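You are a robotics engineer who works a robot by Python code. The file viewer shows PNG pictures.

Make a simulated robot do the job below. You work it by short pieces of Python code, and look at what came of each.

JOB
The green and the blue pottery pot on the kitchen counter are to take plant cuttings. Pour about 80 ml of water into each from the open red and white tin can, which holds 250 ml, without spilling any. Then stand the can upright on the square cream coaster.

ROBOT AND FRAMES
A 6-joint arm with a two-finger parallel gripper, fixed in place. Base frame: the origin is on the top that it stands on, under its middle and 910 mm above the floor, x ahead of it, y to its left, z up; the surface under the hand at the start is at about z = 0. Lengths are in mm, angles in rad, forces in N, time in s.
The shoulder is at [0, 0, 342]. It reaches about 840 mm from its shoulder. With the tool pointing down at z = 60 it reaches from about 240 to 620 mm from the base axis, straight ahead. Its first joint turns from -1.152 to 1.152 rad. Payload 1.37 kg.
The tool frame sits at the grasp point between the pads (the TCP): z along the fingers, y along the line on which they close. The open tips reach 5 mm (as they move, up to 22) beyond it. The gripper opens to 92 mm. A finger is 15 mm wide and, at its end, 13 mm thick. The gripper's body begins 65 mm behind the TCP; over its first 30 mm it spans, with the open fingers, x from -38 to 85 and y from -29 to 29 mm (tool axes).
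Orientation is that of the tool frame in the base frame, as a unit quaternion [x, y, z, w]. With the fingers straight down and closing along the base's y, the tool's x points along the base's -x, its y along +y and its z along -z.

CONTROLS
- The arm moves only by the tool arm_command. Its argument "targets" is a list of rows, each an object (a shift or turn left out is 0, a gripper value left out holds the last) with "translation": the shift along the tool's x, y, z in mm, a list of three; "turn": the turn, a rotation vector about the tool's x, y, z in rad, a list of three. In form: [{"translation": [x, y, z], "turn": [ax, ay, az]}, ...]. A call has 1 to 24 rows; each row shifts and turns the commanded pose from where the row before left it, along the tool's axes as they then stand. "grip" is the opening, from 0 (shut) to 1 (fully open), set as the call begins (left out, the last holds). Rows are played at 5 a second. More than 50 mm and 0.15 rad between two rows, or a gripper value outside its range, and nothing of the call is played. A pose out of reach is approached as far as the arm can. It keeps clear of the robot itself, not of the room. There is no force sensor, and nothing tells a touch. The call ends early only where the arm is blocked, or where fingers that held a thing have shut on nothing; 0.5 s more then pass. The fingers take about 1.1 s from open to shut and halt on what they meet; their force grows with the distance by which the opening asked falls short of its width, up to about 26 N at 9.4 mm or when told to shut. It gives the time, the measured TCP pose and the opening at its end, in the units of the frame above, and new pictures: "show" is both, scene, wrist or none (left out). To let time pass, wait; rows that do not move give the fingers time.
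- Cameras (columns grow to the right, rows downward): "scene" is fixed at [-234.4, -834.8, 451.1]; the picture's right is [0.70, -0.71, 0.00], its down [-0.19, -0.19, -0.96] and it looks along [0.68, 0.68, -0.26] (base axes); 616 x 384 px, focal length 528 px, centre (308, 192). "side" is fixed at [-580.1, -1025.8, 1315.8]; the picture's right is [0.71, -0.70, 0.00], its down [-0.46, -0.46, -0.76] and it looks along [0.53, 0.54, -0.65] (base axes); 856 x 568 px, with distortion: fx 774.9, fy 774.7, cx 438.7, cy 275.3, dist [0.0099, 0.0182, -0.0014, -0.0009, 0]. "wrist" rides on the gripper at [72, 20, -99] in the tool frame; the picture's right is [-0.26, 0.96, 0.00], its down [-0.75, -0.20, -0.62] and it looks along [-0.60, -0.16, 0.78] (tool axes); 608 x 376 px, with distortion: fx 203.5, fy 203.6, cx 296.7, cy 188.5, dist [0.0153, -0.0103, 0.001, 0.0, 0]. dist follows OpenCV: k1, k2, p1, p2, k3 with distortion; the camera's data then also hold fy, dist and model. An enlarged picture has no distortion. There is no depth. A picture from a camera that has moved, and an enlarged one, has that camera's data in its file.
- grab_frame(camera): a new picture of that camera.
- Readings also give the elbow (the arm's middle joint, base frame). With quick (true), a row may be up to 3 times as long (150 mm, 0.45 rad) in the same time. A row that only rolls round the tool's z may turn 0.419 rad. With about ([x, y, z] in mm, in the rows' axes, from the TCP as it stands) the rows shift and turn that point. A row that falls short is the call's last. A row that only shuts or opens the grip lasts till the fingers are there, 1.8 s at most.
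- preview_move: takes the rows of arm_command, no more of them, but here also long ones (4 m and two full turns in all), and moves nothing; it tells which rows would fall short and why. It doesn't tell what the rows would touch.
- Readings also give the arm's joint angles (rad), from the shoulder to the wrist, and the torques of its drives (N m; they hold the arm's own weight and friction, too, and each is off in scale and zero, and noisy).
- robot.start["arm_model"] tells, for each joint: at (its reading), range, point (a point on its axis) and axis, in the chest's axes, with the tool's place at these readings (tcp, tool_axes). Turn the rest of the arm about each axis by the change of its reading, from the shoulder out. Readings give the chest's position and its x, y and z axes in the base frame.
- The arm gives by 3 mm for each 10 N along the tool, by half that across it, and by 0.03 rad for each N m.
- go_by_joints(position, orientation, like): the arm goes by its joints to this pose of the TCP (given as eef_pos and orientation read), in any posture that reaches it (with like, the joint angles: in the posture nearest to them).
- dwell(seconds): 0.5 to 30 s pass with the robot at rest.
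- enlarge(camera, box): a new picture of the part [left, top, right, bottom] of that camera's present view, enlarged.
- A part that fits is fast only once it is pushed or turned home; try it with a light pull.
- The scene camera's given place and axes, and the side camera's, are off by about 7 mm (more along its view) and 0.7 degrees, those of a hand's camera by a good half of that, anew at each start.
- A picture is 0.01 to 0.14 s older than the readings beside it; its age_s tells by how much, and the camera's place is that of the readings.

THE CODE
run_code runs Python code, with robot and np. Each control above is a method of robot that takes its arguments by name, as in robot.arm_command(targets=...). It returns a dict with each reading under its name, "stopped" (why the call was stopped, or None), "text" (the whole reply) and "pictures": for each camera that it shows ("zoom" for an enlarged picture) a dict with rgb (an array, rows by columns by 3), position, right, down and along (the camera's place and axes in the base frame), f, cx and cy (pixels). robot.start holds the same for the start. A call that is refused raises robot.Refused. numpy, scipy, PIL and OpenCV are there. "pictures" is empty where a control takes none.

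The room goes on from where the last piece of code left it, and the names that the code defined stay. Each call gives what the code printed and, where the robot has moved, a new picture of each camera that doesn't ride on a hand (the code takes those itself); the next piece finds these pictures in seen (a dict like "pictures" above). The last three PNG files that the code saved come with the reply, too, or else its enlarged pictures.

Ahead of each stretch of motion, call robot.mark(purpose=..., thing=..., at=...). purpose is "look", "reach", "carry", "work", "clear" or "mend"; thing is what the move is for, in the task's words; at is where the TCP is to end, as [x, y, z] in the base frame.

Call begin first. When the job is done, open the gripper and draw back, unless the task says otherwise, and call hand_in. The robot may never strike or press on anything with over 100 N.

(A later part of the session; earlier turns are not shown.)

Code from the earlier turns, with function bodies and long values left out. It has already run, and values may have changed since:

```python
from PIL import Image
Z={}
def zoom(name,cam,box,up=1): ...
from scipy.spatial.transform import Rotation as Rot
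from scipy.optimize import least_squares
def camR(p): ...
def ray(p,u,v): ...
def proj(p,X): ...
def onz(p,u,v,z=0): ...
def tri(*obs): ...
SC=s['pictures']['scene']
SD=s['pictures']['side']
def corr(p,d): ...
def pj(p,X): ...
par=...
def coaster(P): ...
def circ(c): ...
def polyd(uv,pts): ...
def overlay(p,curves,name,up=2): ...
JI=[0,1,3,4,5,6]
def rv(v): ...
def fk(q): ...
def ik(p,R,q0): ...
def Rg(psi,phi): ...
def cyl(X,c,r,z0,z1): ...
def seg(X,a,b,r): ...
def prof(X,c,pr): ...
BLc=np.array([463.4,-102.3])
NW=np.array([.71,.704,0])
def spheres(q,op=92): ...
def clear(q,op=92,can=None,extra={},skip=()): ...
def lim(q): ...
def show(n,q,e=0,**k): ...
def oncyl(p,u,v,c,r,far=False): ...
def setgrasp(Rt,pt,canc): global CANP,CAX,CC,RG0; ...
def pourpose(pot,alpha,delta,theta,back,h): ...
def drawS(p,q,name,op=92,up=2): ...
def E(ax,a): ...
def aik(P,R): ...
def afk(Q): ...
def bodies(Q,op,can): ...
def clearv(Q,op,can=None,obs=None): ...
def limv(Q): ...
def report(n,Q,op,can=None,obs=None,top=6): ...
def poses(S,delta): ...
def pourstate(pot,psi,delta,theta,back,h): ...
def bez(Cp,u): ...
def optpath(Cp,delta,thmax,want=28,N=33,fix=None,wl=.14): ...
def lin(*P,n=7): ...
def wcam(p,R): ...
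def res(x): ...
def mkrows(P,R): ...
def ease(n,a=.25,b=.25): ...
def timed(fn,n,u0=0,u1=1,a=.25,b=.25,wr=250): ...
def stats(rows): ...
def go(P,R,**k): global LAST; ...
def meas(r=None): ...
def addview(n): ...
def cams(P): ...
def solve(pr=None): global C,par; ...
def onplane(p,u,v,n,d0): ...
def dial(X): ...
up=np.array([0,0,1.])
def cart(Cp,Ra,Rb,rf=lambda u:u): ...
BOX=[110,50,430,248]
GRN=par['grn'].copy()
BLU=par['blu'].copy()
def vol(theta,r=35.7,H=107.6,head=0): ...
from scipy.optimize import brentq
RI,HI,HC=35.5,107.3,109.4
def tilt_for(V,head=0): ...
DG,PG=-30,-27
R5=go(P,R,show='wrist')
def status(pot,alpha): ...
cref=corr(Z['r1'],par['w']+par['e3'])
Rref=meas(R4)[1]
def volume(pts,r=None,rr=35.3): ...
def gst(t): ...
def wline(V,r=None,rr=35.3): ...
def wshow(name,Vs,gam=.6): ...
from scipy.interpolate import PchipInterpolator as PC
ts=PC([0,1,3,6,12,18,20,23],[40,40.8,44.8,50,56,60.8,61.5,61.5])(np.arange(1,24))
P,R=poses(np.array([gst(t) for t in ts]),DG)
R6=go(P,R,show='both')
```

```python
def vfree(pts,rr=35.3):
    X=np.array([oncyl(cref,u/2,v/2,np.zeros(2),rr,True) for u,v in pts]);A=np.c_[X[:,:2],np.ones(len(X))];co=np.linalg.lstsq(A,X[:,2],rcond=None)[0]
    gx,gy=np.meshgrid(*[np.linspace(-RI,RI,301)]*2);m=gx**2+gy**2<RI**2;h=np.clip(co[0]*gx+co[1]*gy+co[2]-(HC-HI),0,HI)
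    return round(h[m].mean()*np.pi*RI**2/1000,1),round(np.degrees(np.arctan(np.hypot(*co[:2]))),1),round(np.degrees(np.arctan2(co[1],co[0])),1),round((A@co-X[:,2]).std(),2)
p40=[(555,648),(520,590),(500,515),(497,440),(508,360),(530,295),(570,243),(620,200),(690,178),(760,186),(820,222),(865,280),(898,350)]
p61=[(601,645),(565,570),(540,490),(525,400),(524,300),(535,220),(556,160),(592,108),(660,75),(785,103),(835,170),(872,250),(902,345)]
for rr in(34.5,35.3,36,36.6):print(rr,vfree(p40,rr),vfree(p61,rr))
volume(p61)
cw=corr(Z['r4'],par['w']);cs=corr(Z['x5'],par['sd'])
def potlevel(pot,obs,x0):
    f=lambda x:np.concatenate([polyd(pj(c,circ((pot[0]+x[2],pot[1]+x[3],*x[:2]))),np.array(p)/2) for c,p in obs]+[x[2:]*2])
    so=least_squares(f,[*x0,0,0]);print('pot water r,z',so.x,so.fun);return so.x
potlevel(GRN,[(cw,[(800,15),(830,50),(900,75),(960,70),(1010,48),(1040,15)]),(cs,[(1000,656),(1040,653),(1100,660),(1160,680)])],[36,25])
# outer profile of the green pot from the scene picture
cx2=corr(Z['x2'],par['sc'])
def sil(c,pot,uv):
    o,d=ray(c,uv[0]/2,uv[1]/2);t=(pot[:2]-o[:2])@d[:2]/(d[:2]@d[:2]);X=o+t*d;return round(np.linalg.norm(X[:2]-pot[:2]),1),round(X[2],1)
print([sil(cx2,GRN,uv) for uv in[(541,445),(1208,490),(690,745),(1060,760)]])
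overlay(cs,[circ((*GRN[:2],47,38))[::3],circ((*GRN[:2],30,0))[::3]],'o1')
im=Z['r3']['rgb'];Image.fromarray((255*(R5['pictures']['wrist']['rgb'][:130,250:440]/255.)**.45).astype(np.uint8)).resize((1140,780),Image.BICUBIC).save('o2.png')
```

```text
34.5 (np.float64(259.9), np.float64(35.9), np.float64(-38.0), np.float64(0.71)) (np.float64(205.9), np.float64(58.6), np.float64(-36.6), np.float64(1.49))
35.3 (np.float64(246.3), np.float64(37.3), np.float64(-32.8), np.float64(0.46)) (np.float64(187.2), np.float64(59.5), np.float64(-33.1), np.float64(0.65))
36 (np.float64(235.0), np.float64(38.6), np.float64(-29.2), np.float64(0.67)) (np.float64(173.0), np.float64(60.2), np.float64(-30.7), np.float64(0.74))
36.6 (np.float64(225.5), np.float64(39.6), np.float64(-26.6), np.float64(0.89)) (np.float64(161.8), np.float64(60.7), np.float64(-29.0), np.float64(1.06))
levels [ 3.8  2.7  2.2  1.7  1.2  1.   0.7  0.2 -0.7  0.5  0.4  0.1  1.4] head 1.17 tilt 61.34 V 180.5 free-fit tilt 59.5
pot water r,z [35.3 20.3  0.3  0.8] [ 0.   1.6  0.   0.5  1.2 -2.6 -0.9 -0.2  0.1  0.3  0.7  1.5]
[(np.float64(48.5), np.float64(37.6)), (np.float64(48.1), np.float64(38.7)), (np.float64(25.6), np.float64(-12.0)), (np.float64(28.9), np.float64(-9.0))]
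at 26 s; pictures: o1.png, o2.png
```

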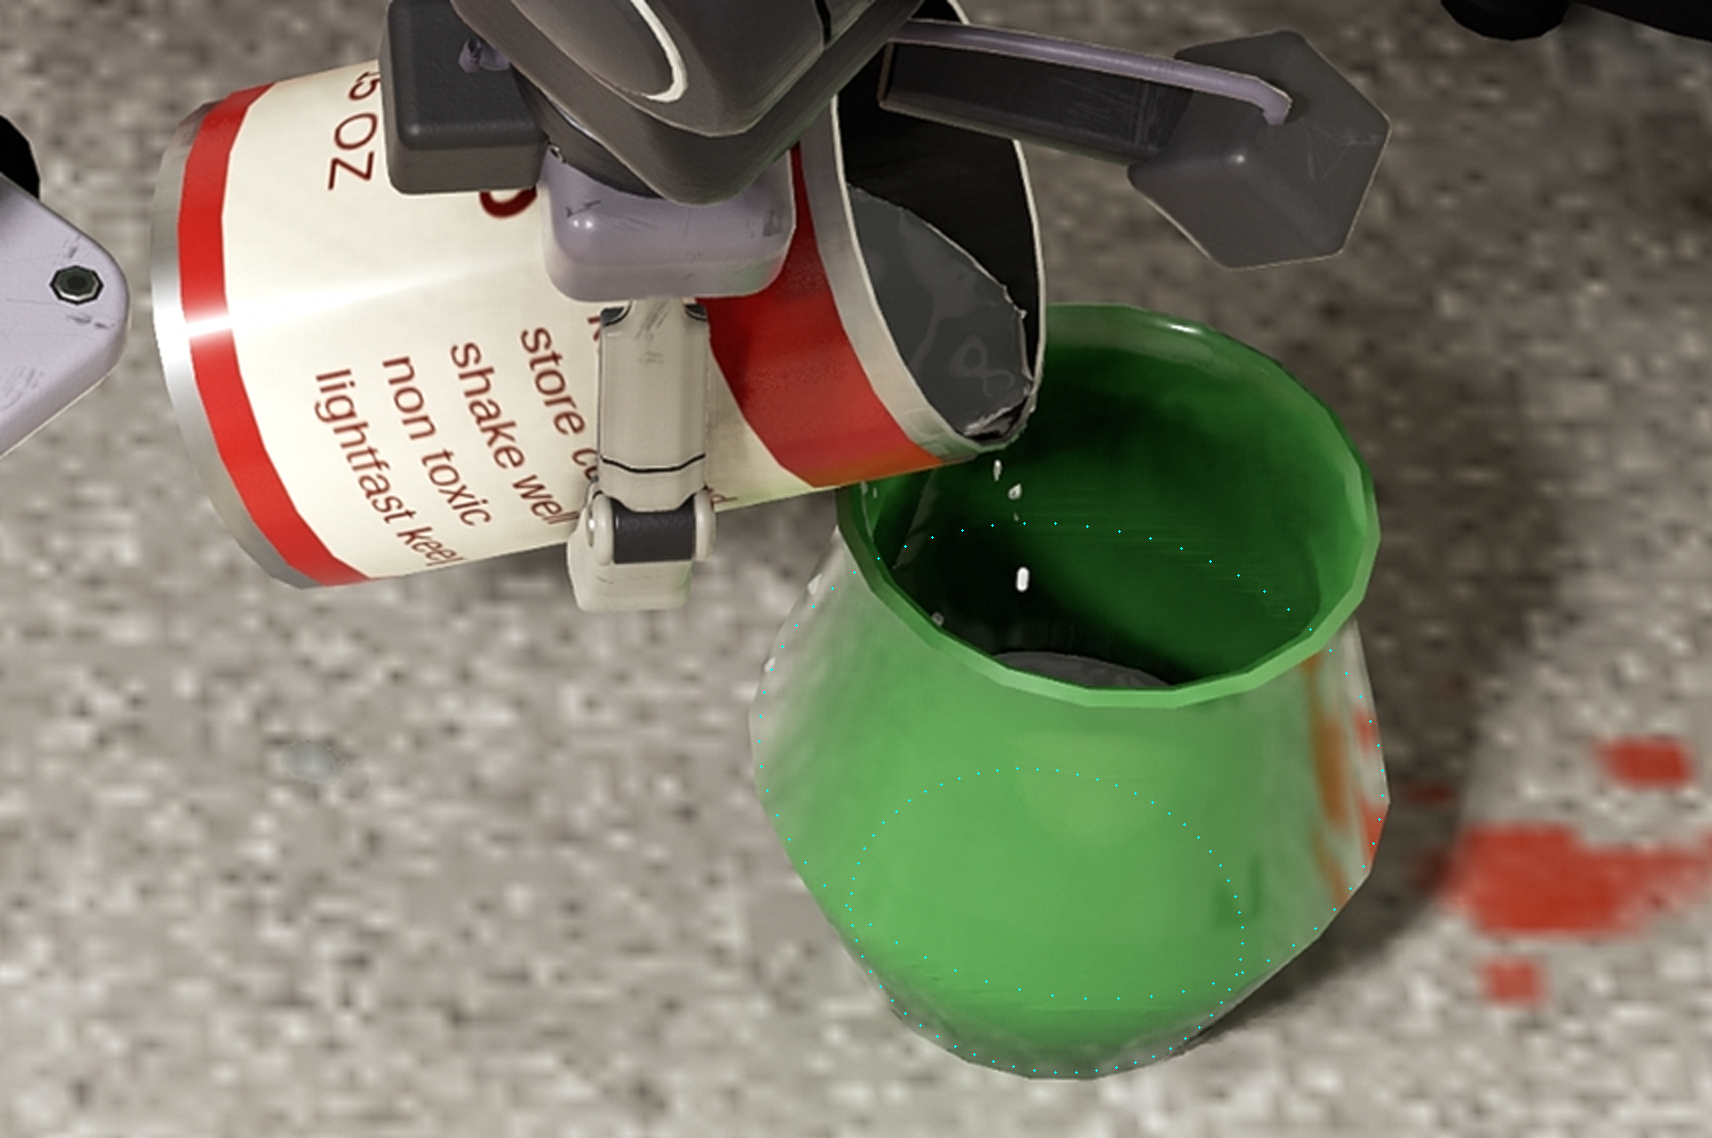

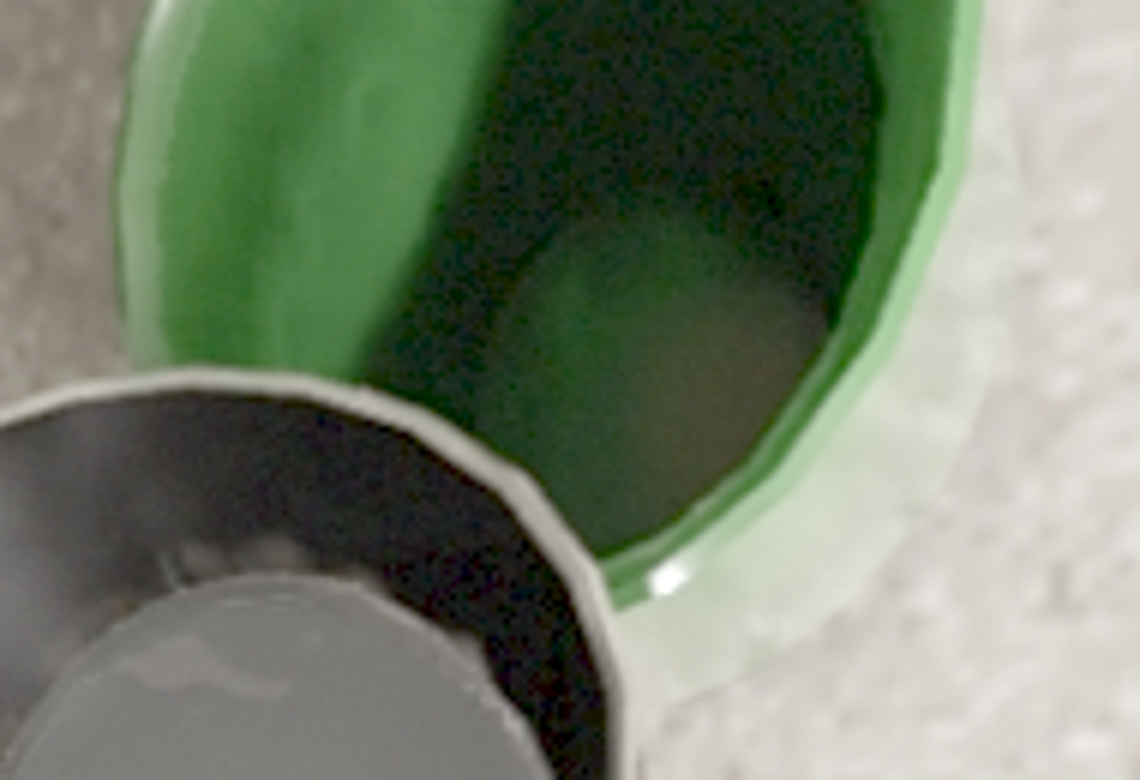

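```python
ts=[62,62.9,63.8,64.2]+[64.2]*12
P,R=poses(np.array([gst(t) for t in ts]),DG)
robot.mark(purpose='work',thing='pour water into the green pot',at=P[-1].round(1).tolist())
R7=go(P,R);status(GRN,PG+DG)
zoom('x5','side',[470,335,590,415],2)
z=zoom('x6','wrist',[260,0,440,110],2);Image.fromarray((255*(z['rgb']/255.)**.6).astype(np.uint8)).resize((1216,756),Image.LANCZOS).save('x6.png')
wshow('r5',[155])
```

```text
16 rows, max 0.5 mm 0.016 rad
t: 29.8
eef_pos: [316.8, -356.5, 130.2]
orientation: [0.905, -0.355, 0.08, -0.218]
opening: 72.3
joint angles: [1.019, 0.969, 0.0, 1.578, 0.618, 0.843, 2.393]
joint torques: [0.34, -13.97, -0.54, -2.38, 0.4, 0.36, -0.09]
elbow: [163.0, -266.3, 520.4]
joints allow a turn about the tool's z of: [0.524, -5.411]
chest position: [0.2, 0.4, 341.9]
chest axes: [[1.0, 0.0, 0.0], [0.0, 1.0, 0.0], [0.0, 0.0, 1.0]]
stopped None err [-1.1  0.4 -0.2] [-0.13, -0.02, 0.03]
tilt 64.08 az -56.9 lip fwd -13.5 lat -0.6 h 22.7 cap 149.0
at 32 s; pictures: scene, side, x5.png, x6.png, r5.png
```

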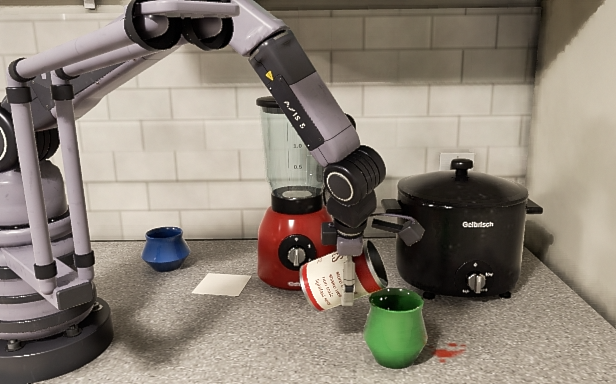

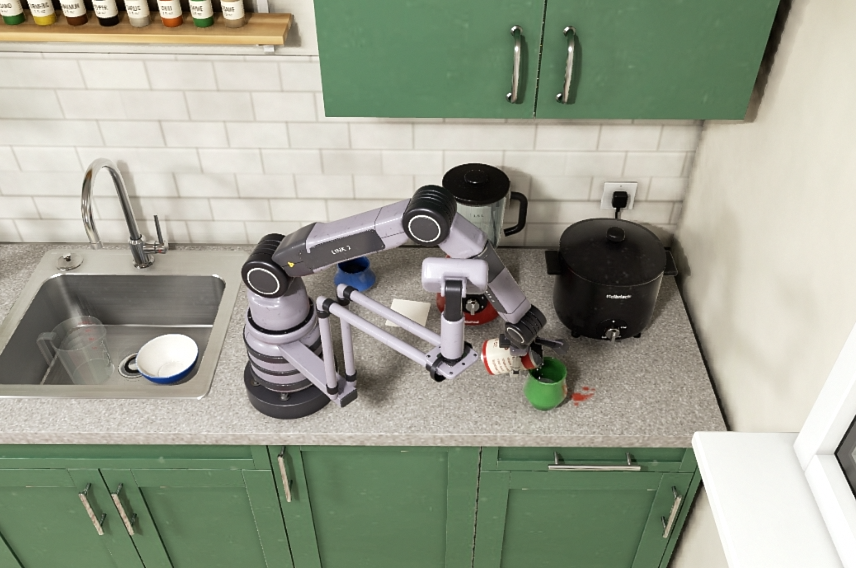

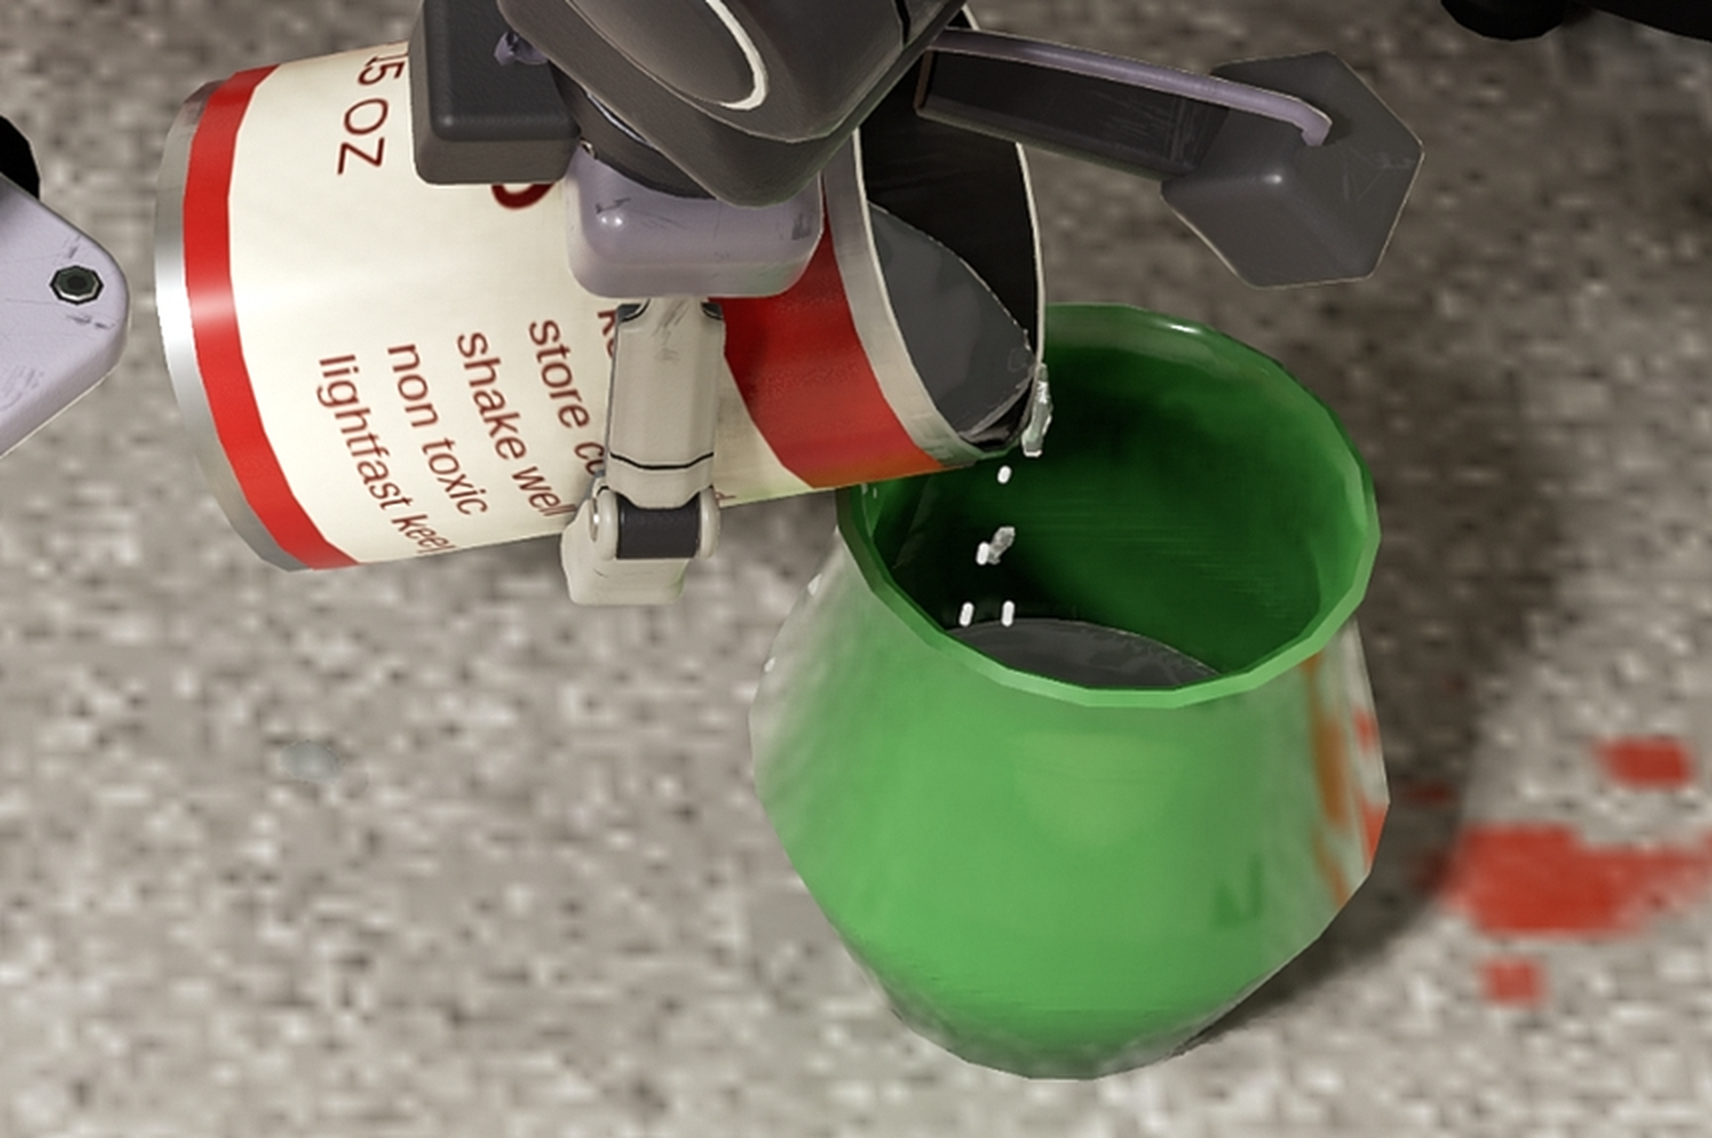

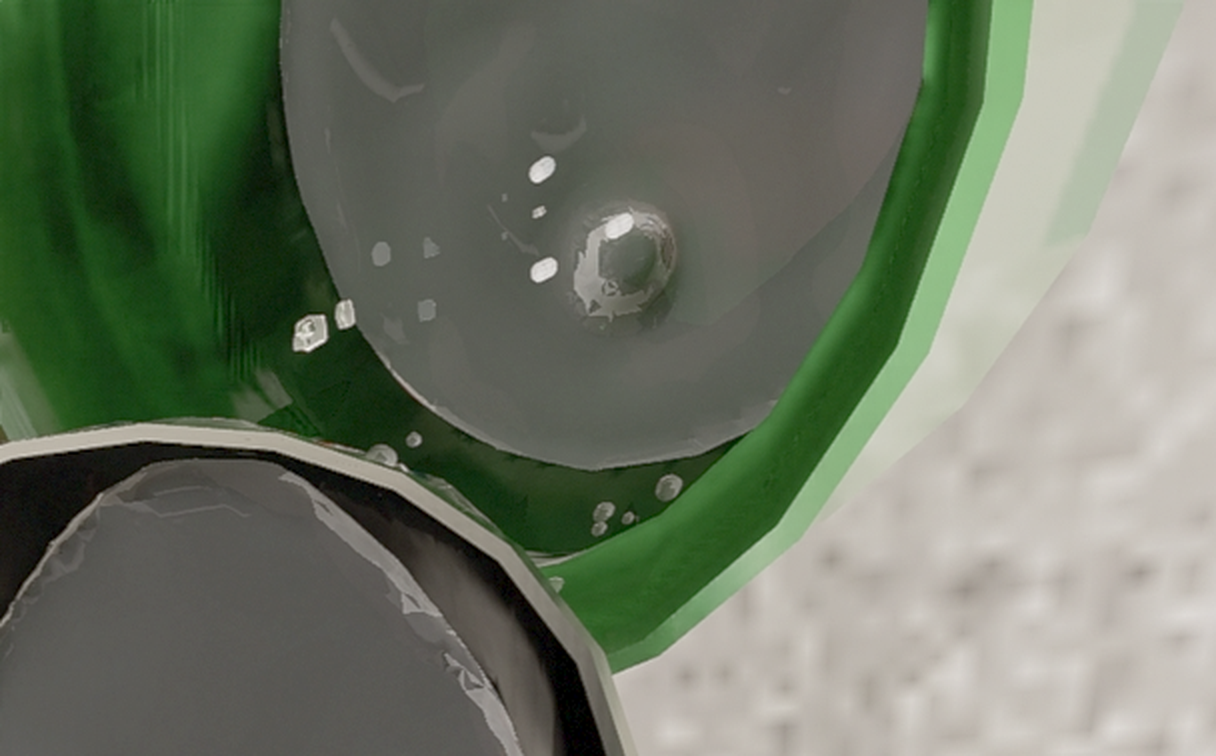

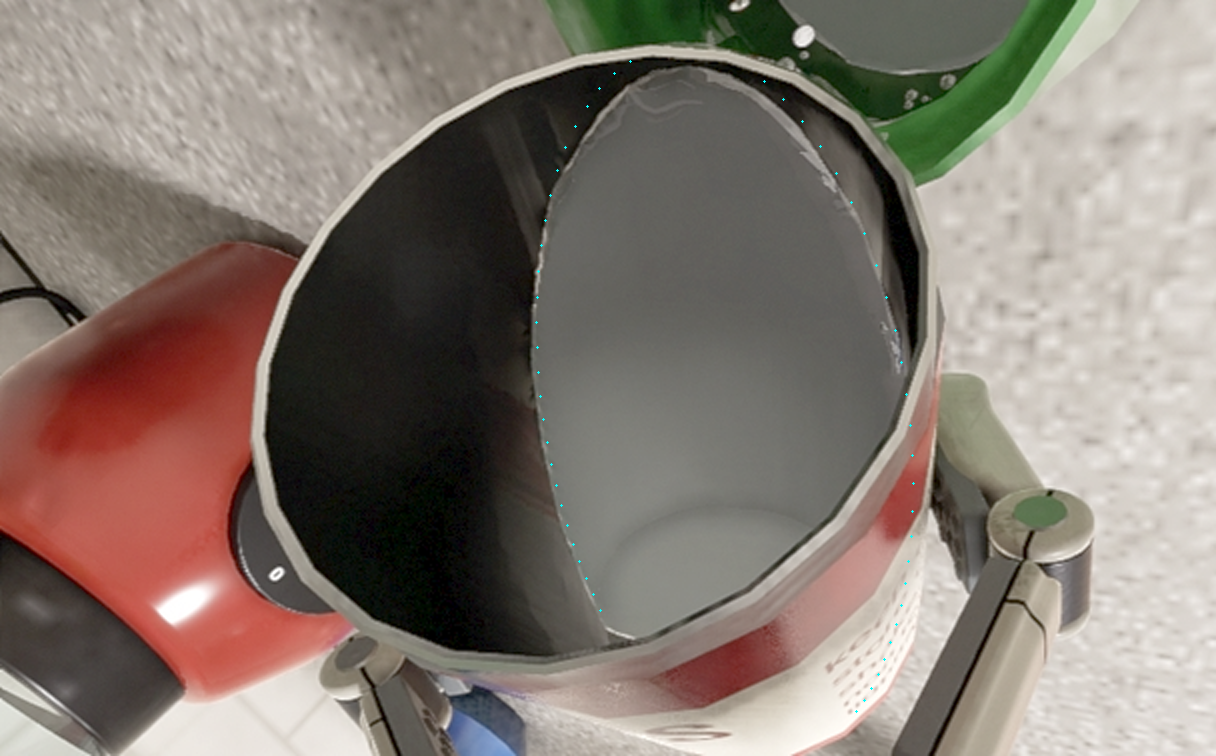

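```python
p64=[(603,625),(575,560),(553,490),(537,400),(532,310),(543,220),(563,165),(600,118),(690,68),(780,108),(830,175),(868,250),(898,345)]
volume(p64);print(vfree(p64))
x=potlevel(GRN,[(corr(Z['x6'],par['w']),[(281,30),(290,150),(325,265),(385,365),(470,435),(600,470),(720,445)]),(corr(Z['x5'],par['sd']),[(970,624),(1040,618),(1100,624),(1160,643),(1210,669)])],[36,25])
for fl in(3,4,5):
    r0_=x[0]-(x[1]-fl)*.455;print(fl,np.pi/3*(x[1]-fl)*(r0_**2+r0_*x[0]+x[0]**2)/1000)
print('corner where waterline meets can floor',oncyl(cref,605/2,630/2,np.zeros(2),35.3,True))
```

```text
levels [ 3.   2.3  2.2  1.8  1.6  1.1  0.5 -0.4 -0.4 -0.  -0.2  0.   0.7] head 0.93 tilt 64.08 V 155.8 free-fit tilt 62.7
(np.float64(159.6), np.float64(62.7), np.float64(-32.2), np.float64(0.66))
pot water r,z [38.2 25.   0.6  0.6] [ 0.1  0.6  0.1  0.4 -0.1  0.1 -0.6  0.2 -0.1  0.1 -0.4 -0.5  1.2  1.1]
3 76.86594968928718
4 74.33033514874941
5 71.71285203052817
corner where waterline meets can floor [-0.7 35.3  3.4]
at 32 s; pictures: none, as the robot has not moved
```

```python
ts=64.2+(40-64.2)*ease(9,.25,.6)
P,R=poses(np.array([gst(t) for t in ts]),DG)
robot.mark(purpose='work',thing='end the pour into the green pot',at=P[-1].round(1).tolist())
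R8=go(P,R);status(GRN,PG+DG)
zoom('x5','side',[470,335,590,415],2)
z=zoom('x6','wrist',[260,0,440,110],2);Image.fromarray((255*(z['rgb']/255.)**.6).astype(np.uint8)).resize((1216,756),Image.LANCZOS).save('x6.png')
wshow('r6',[170])
```

```text
9 rows, max 2.8 mm 0.075 rad
t: 33.7
eef_pos: [313.0, -350.1, 120.5]
orientation: [0.915, -0.307, 0.243, -0.096]
opening: 72.3
joint angles: [1.025, 0.883, 0.0, 1.939, 1.473, 0.463, 1.367]
joint torques: [0.62, -12.66, -0.36, -1.57, 0.36, 0.48, -0.08]
elbow: [155.5, -253.2, 547.0]
joints allow a turn about the tool's z of: [1.571, -4.363]
chest position: [0.2, 0.4, 341.9]
chest axes: [[1.0, 0.0, 0.0], [0.0, 1.0, 0.0], [0.0, 0.0, 1.0]]
stopped None err [ 0.6 -1.7  0.4] [0.01, 0.05, 0.21]
tilt 40.03 az -56.7 lip fwd -21.7 lat -0.1 h 39.9 cap 306.8
at 34 s; pictures: scene, side, x5.png, x6.png, r6.png
```

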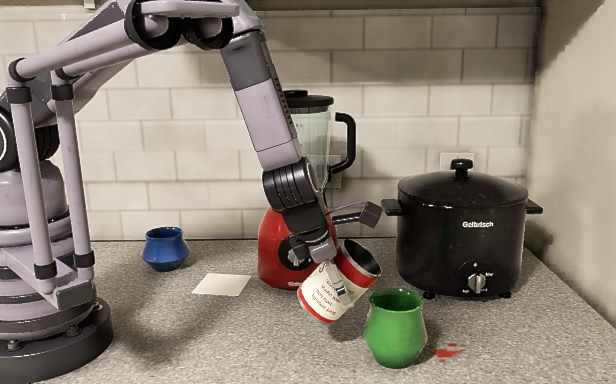

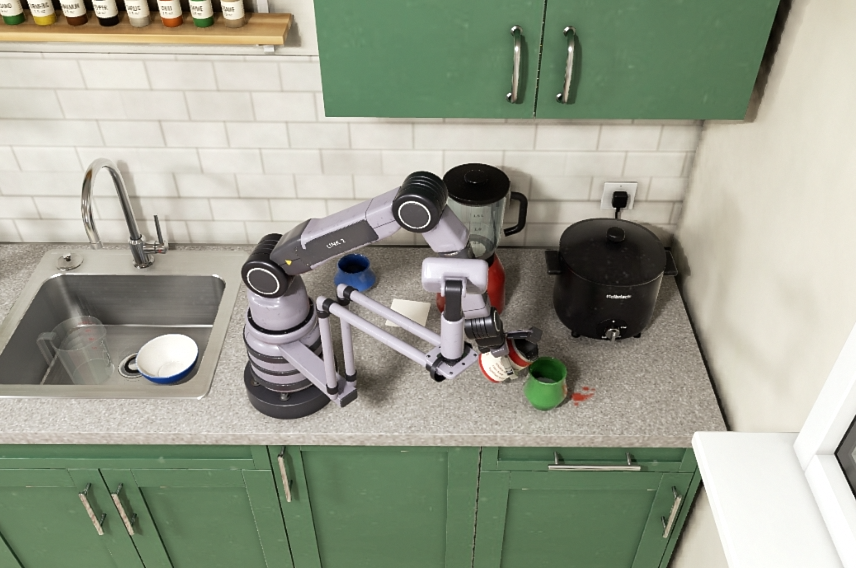

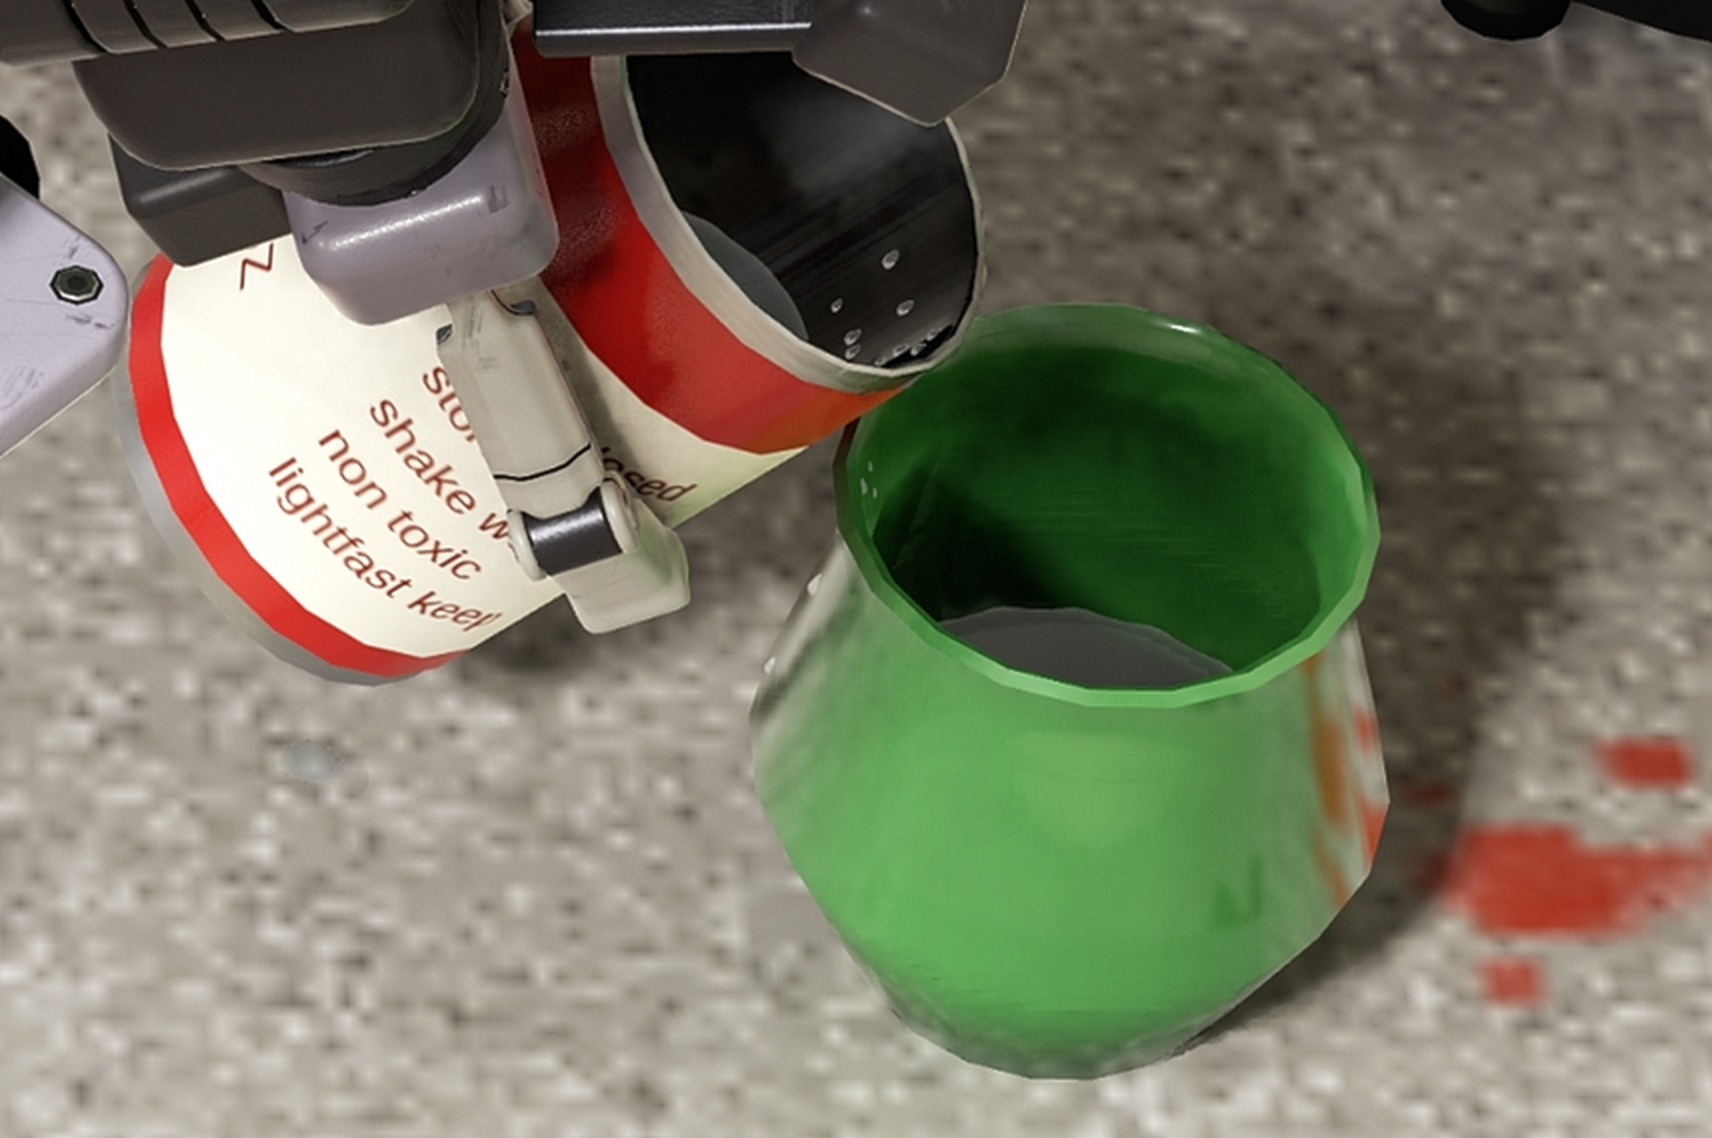

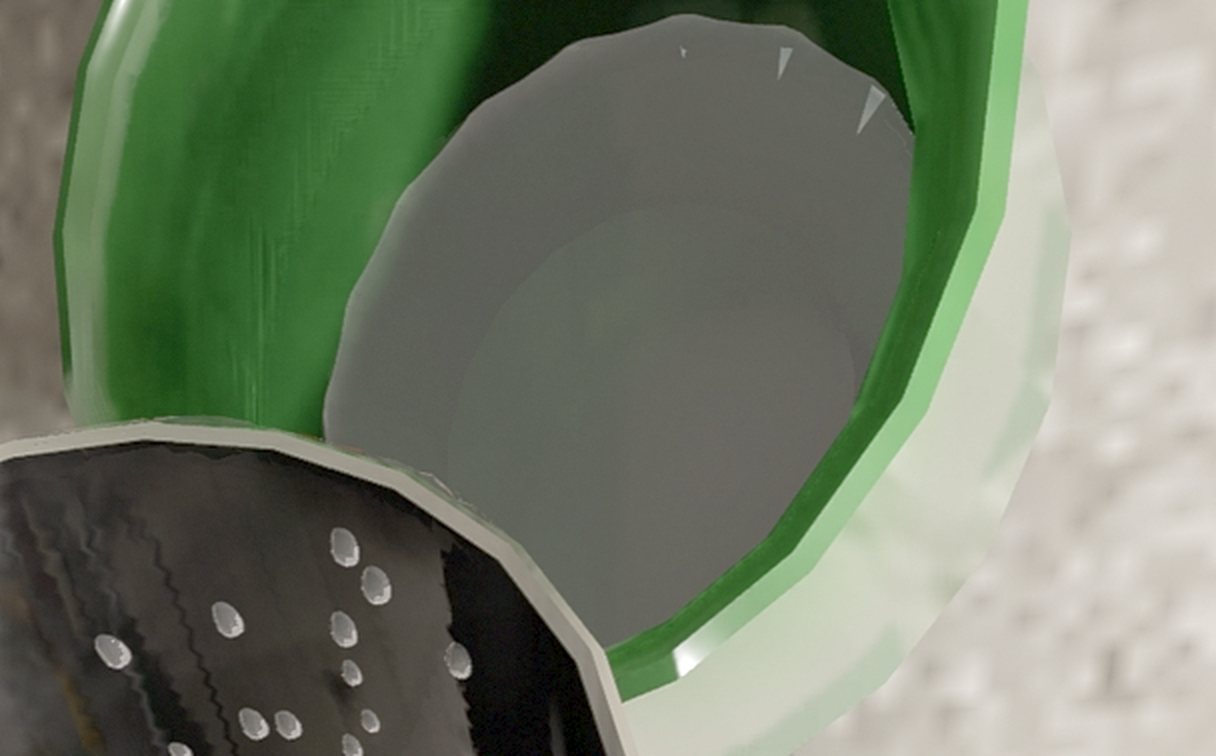

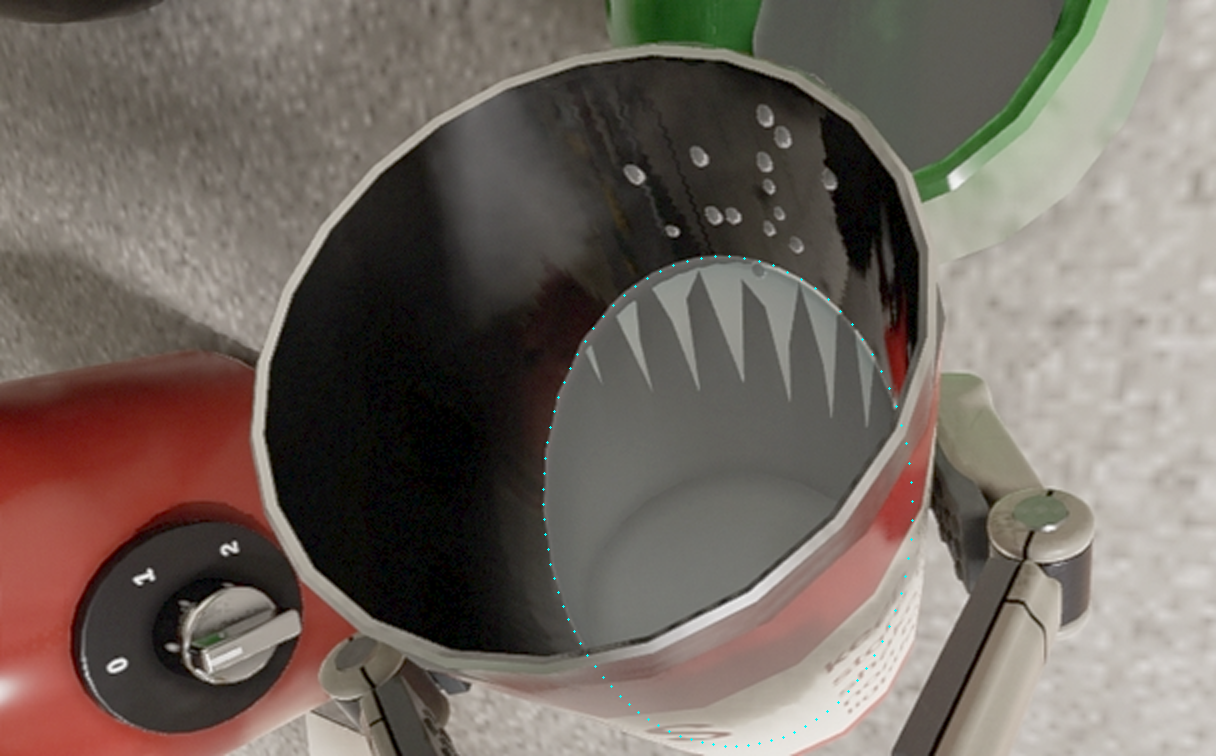

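```python
volume([(580,642),(556,580),(544,510),(548,440),(568,375),(600,319),(650,276),(720,256),(780,268),(835,304),(875,358)])
x=potlevel(GRN,[(corr(Z['x6'],par['w']),[(324,410),(348,300),(405,190),(485,100),(575,42),(690,14),(790,28),(875,80)]),(corr(Z['x5'],par['sd']),[(960,619),(1000,606),(1070,607),(1150,627),(1215,660)])],[36,25])
for fl in(3,4,5):
    r0_=x[0]-(x[1]-fl)*.455;print(fl,np.pi/3*(x[1]-fl)*(r0_**2+r0_*x[0]+x[0]**2)/1000)
for DB,PB in((84,76),(84,72),(80,74),(87,74)):
  for b in(12,15):
    S=np.array([pourstate(BLU,PB,DB,t,bb,h) for t,bb,h in((54,b+12,40),(63,b+1,35),(69,b,31),(75,b,28))]);Q=aik(*poses(S,DB));report(f'{DB} {PB} {b}',Q,74,CANP,top=4);print('   ',clearv(Q,74,CANP)['blue','finger'])
```

```text
levels [-26.6 -27.  -26.6 -26.4 -26.6 -26.3 -26.3 -26.3 -26.4 -26.1 -26.3] head -26.45 tilt 40.03 V 170.0 free-fit tilt 40.3
pot water r,z [40.6 24.3  1.7  0.2] [-0.5  0.4  0.5  1.2  1.4  0.6 -0.2 -1.5 -1.2  1.6  0.7 -1.  -2.5  3.3
  0.5]
3 85.94476358564717
4 82.89984869164196
5 79.76528135270325
84 76 12 lim [1.05, 0.81, 0.13, 0.47, 0.26, 1.25] [(7, 'blue', 'finger', 1), (17, 'blue', 'can', 1), (20, 'cab', 'elbow', 0), (39, 'cab', 'upper', 0)]
    [12.2  7.4  7.4  8.8]
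84 76 15 lim [1.04, 0.82, 0.14, 0.47, 0.27, 1.25] [(9, 'blue', 'finger', 1), (18, 'blue', 'can', 2), (19, 'cab', 'elbow', 0), (38, 'blender', 'fore', 2)]
    [14.2  9.1  9.3 10.8]
84 72 12 lim [1.06, 0.8, 0.1, 0.39, 0.19, 1.25] [(7, 'blue', 'finger', 1), (17, 'blue', 'can', 1), (24, 'cab', 'elbow', 0), (39, 'blender', 'elbow', 3)]
    [12.2  7.4  7.4  8.8]
84 72 15 lim [1.05, 0.8, 0.11, 0.39, 0.21, 1.26] [(9, 'blue', 'finger', 1), (18, 'blue', 'can', 2), (23, 'cab', 'elbow', 0), (40, 'blender', 'elbow', 3)]
    [14.2  9.1  9.3 10.8]
80 74 12 lim [1.06, 0.83, 0.07, 0.33, 0.24, 1.25] [(8, 'blue', 'finger', 1), (13, 'cab', 'elbow', 0), (17, 'blue', 'can', 1), (32, 'cab', 'upper', 0)]
    [13.8  8.7 10.  11.8]
80 74 15 lim [1.05, 0.83, 0.08, 0.34, 0.25, 1.25] [(11, 'blue', 'finger', 1), (12, 'cab', 'elbow', 0), (18, 'blue', 'can', 2), (32, 'cab', 'upper', 0)]
    [16.5 11.2 12.3 13.7]
87 74 12 lim [1.05, 0.79, 0.15, 0.5, 0.22, 1.26] [(5, 'blue', 'finger', 1), (17, 'blue', 'can', 1), (29, 'cab', 'elbow', 0), (32, 'blender', 'elbow', 3)]
    [9.9 5.2 5.2 6.7]
87 74 15 lim [1.05, 0.79, 0.16, 0.5, 0.23, 1.27] [(6, 'blue', 'finger', 1), (19, 'blue', 'can', 2), (28, 'cab', 'elbow', 0), (33, 'blender', 'elbow', 3)]
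    [12.   6.9  7.1  8.7]
at 34 s; pictures: none, as the robot has not moved
```

```python
DB,PB=85,76
def bst(t):return pourstate(BLU,PB,DB,t,np.interp(t,[54,63,76],[26,14,13]),np.interp(t,[54,63,69,76],[38,35,31.5,28]))
mid=np.array([296,-112,96,22,0.])
report('mid',aik(*poses(mid,DB)),74,CANP)
c2=lin(gst(40),[298,-230,108,-5,12],mid);c2[-2]=mid+[-1,-35,3,-9,0]
c2=optpath(c2,DG,40,want=35,fix={-2:[4]},wl=.12)
c3=lin(mid,[335,-10,95,55,16],bst(54));c3[1]=mid+[3,30,-2,10,0]
c3=optpath(c3,DB,54,want=30,fix={1:[4]},wl=.12)
for n,c,d in(('S2',c2,DG),('S3',c3,DB)):
    S=bez(c,np.linspace(0,1,11));Q=aik(*poses(S,d));print(np.c_[S,Q[:,JI]*100].round().astype(int));report(n,aik(*poses(bez(c,np.linspace(0,1,61)),d)),74,CANP,top=8)
Pa,Ra=timed(lambda u:poses(bez(c2,u),DG),14,a=.3,b=.3);rows=mkrows(Pa,Ra);stats(rows);print(robot.preview_move(targets=rows)['text'])
def whole(u):
    u=np.asarray(u);a=poses(bez(c2,np.clip(2*u,0,1)),DG);b=poses(bez(c3,np.clip(2*u-1,0,1)),DB);m=u<.5
    return np.where(m[:,None],a[0],b[0]),np.where(m[:,None,None],a[1],b[1])
P,R=timed(whole,24,a=.15,b=.25);rows=mkrows(P,R);stats(rows);print(robot.preview_move(targets=rows)['text']);print(np.abs(np.diff(aik(P,R),axis=0)).max(0).round(2).tolist())
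```

```text
mid lim [0.22, 0.88, 0.07, 0.78, 0.74, 2.46] [(38, 'counter', 'can', 0), (47, 'blender', 'can', 0), (59, 'blender', 'finger', 0), (64, 'bracket', 'fore', 0), (83, 'counter', 'finger', 0), (97, 'bracket', 'hand', 0)]
[[ 312 -348  120  -27   40  103   88  194  148   46  136]
 [ 313 -320  118  -23   28  100   88  214  214   59   57]
 [ 312 -294  115  -18   18   99   92  226  236   81   19]
 [ 311 -270  112  -13   11   99   98  234  239  100   -2]
 [ 310 -247  108   -7    6   99  103  238  236  113  -16]
 [ 308 -225  105   -2    3  100  108  240  229  121  -26]
 [ 307 -204  102    4    1   99  111  241  222  124  -34]
 [ 305 -182  100    9    0   99  113  243  216  125  -39]
 [ 302 -160   98   14    0   97  115  244  211  125  -44]
 [ 299 -136   97   18    0   94  116  247  209  125  -49]
 [ 296 -112   96   22    0   90  118  250  208  126  -54]]
S2 lim [0.09, 0.88, 0.07, 0.47, 0.74, 1.64] [(12, 'green', 'can', 0), (27, 'green', 'finger', 0), (38, 'counter', 'can', 60), (41, 'blender', 'can', 45), (58, 'blender', 'finger', 57), (60, 'bracket', 'fore', 46), (83, 'counter', 'finger', 60), (86, 'bracket', 'elbow', 35)]
[[ 296 -112   96   22    0   90  118  250  208  126  -54]
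 [ 300  -92   93   30    0   85  118  247  200  121  -52]
 [ 304  -71   92   36    0   79  117  245  195  118  -51]
 [ 310  -52   92   41    1   72  117  244  194  117  -52]
 [ 318  -33   93   44    3   65  116  244  197  118  -56]
 [ 328  -15   94   47    8   56  116  244  204  121  -63]
 [ 341    3   95   50   14   47  116  245  213  126  -73]
 [ 355   23   97   53   22   37  116  245  223  131  -86]
 [ 369   47  100   58   32   26  116  243  231  138 -101]
 [ 381   77  105   65   43   16  117  240  234  142 -117]
 [ 389  117  114   76   54    7  116  234  229  144 -132]]
S3 lim [0.22, 0.88, 0.07, 0.52, 0.57, 1.68] [(11, 'blue', 'finger', 60), (21, 'blue', 'can', 60), (24, 'cab', 'elbow', 60), (28, 'blender', 'fore', 52), (28, 'blender', 'can', 41), (29, 'counter', 'can', 41), (29, 'blender', 'finger', 32), (42, 'cab', 'upper', 60)]
14 rows, max 26.9 mm 0.133 rad
every row is in reach
24 rows, max 32.8 mm 0.148 rad
every row is in reach
[0.12, 0.06, 0.0, 0.11, 0.33, 0.19, 0.41]
at 34 s; pictures: scene, side
```

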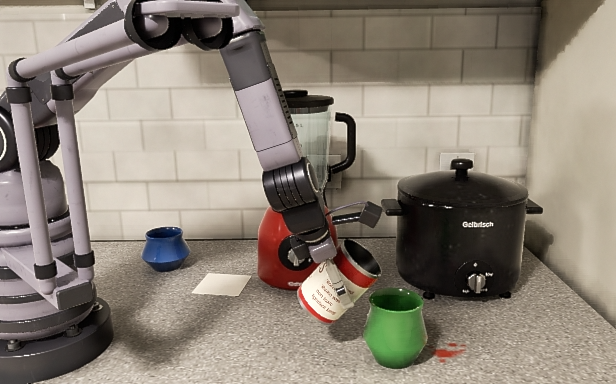

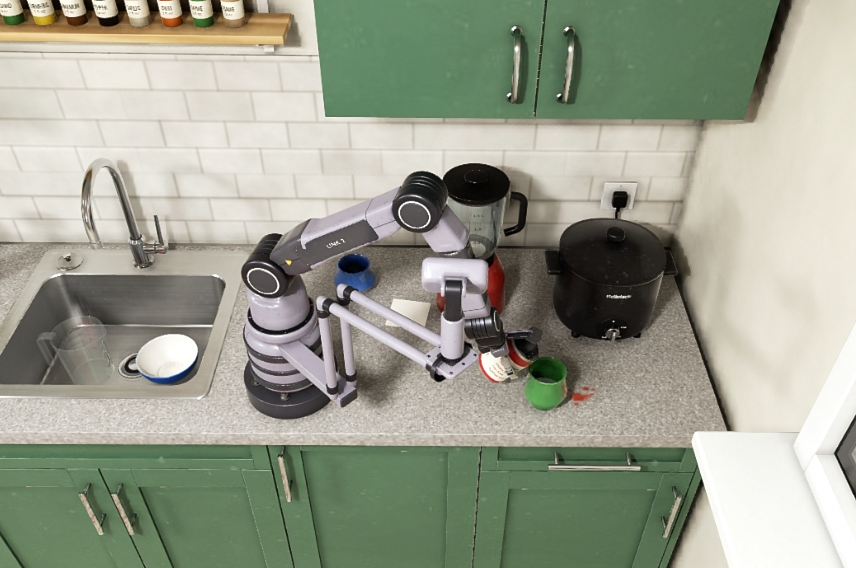

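```python
def timedq(fn,n,u0=0,u1=1,a=.25,b=.25):
    uu=np.linspace(u0,u1,301);P,R=fn(uu)[:2];Q=aik(P,R)
    ds=np.sqrt(np.linalg.norm(np.diff(P,axis=0),axis=1)**2+(200*Rot.from_matrix(R[:-1].transpose(0,2,1)@R[1:]).magnitude())**2+(130*np.linalg.norm(np.diff(Q,axis=0),axis=1))**2);c=np.r_[0,np.cumsum(ds)]
    return fn(np.interp(ease(n,a,b),c/c[-1],uu))[:2]
SCc=corr(SC,par['sc']);SDc=corr(SD,par['sd'])
print('cabinet front is above',[onplane(SCc,u_,0,NW,225)[2].round() for u_ in(300,400,500)])
UM=.72
P,R=timedq(whole,22,0,UM,.15,.25);print(np.abs(np.diff(aik(P,R),axis=0)).max(0).round(2).tolist())
robot.mark(purpose='carry',thing='tin can to the blue pot',at=bst(54)[:3].round(1).tolist())
R9=go(P,R,show='wrist');print(aik(P[-1],R[-1]).round(3).tolist())
overlay(corr(R9['pictures']['wrist'],par['w']),[circ(BLU)[::3],circ((*BLc,81,10))[::3],circ((*BLc,81,70))[::3]],'w')
zoom('x5','side',[420,290,660,440],2)
wshow('r7',[170])
```

```text
cabinet front is above [np.float64(538.0), np.float64(535.0), np.float64(533.0)]
[0.07, 0.05, 0.0, 0.06, 0.16, 0.13, 0.2]
22 rows, max 29.0 mm 0.13 rad
t: 38.4
eef_pos: [321.6, -25.9, 92.4]
orientation: [0.791, 0.353, 0.472, -0.161]
opening: 72.3
joint angles: [0.614, 1.164, 0.0, 2.44, 1.997, 1.192, -0.581]
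joint torques: [0.36, -10.7, -0.54, 1.74, -0.41, 0.89, -0.07]
elbow: [278.6, -195.9, 456.6]
joints allow a turn about the tool's z of: [3.491, -2.443]
chest position: [0.2, 0.4, 341.9]
chest axes: [[1.0, 0.0, 0.0], [0.0, 1.0, 0.0], [0.0, 0.0, 1.0]]
stopped None err [-0.2 -0.3 -0.6] [0.06, 0.01, -0.1]
[[0.613, 1.163, 0.0, 2.439, 1.997, 1.191, -0.579]]
at 38 s; pictures: scene, side, w.png, x5.png, r7.png
```

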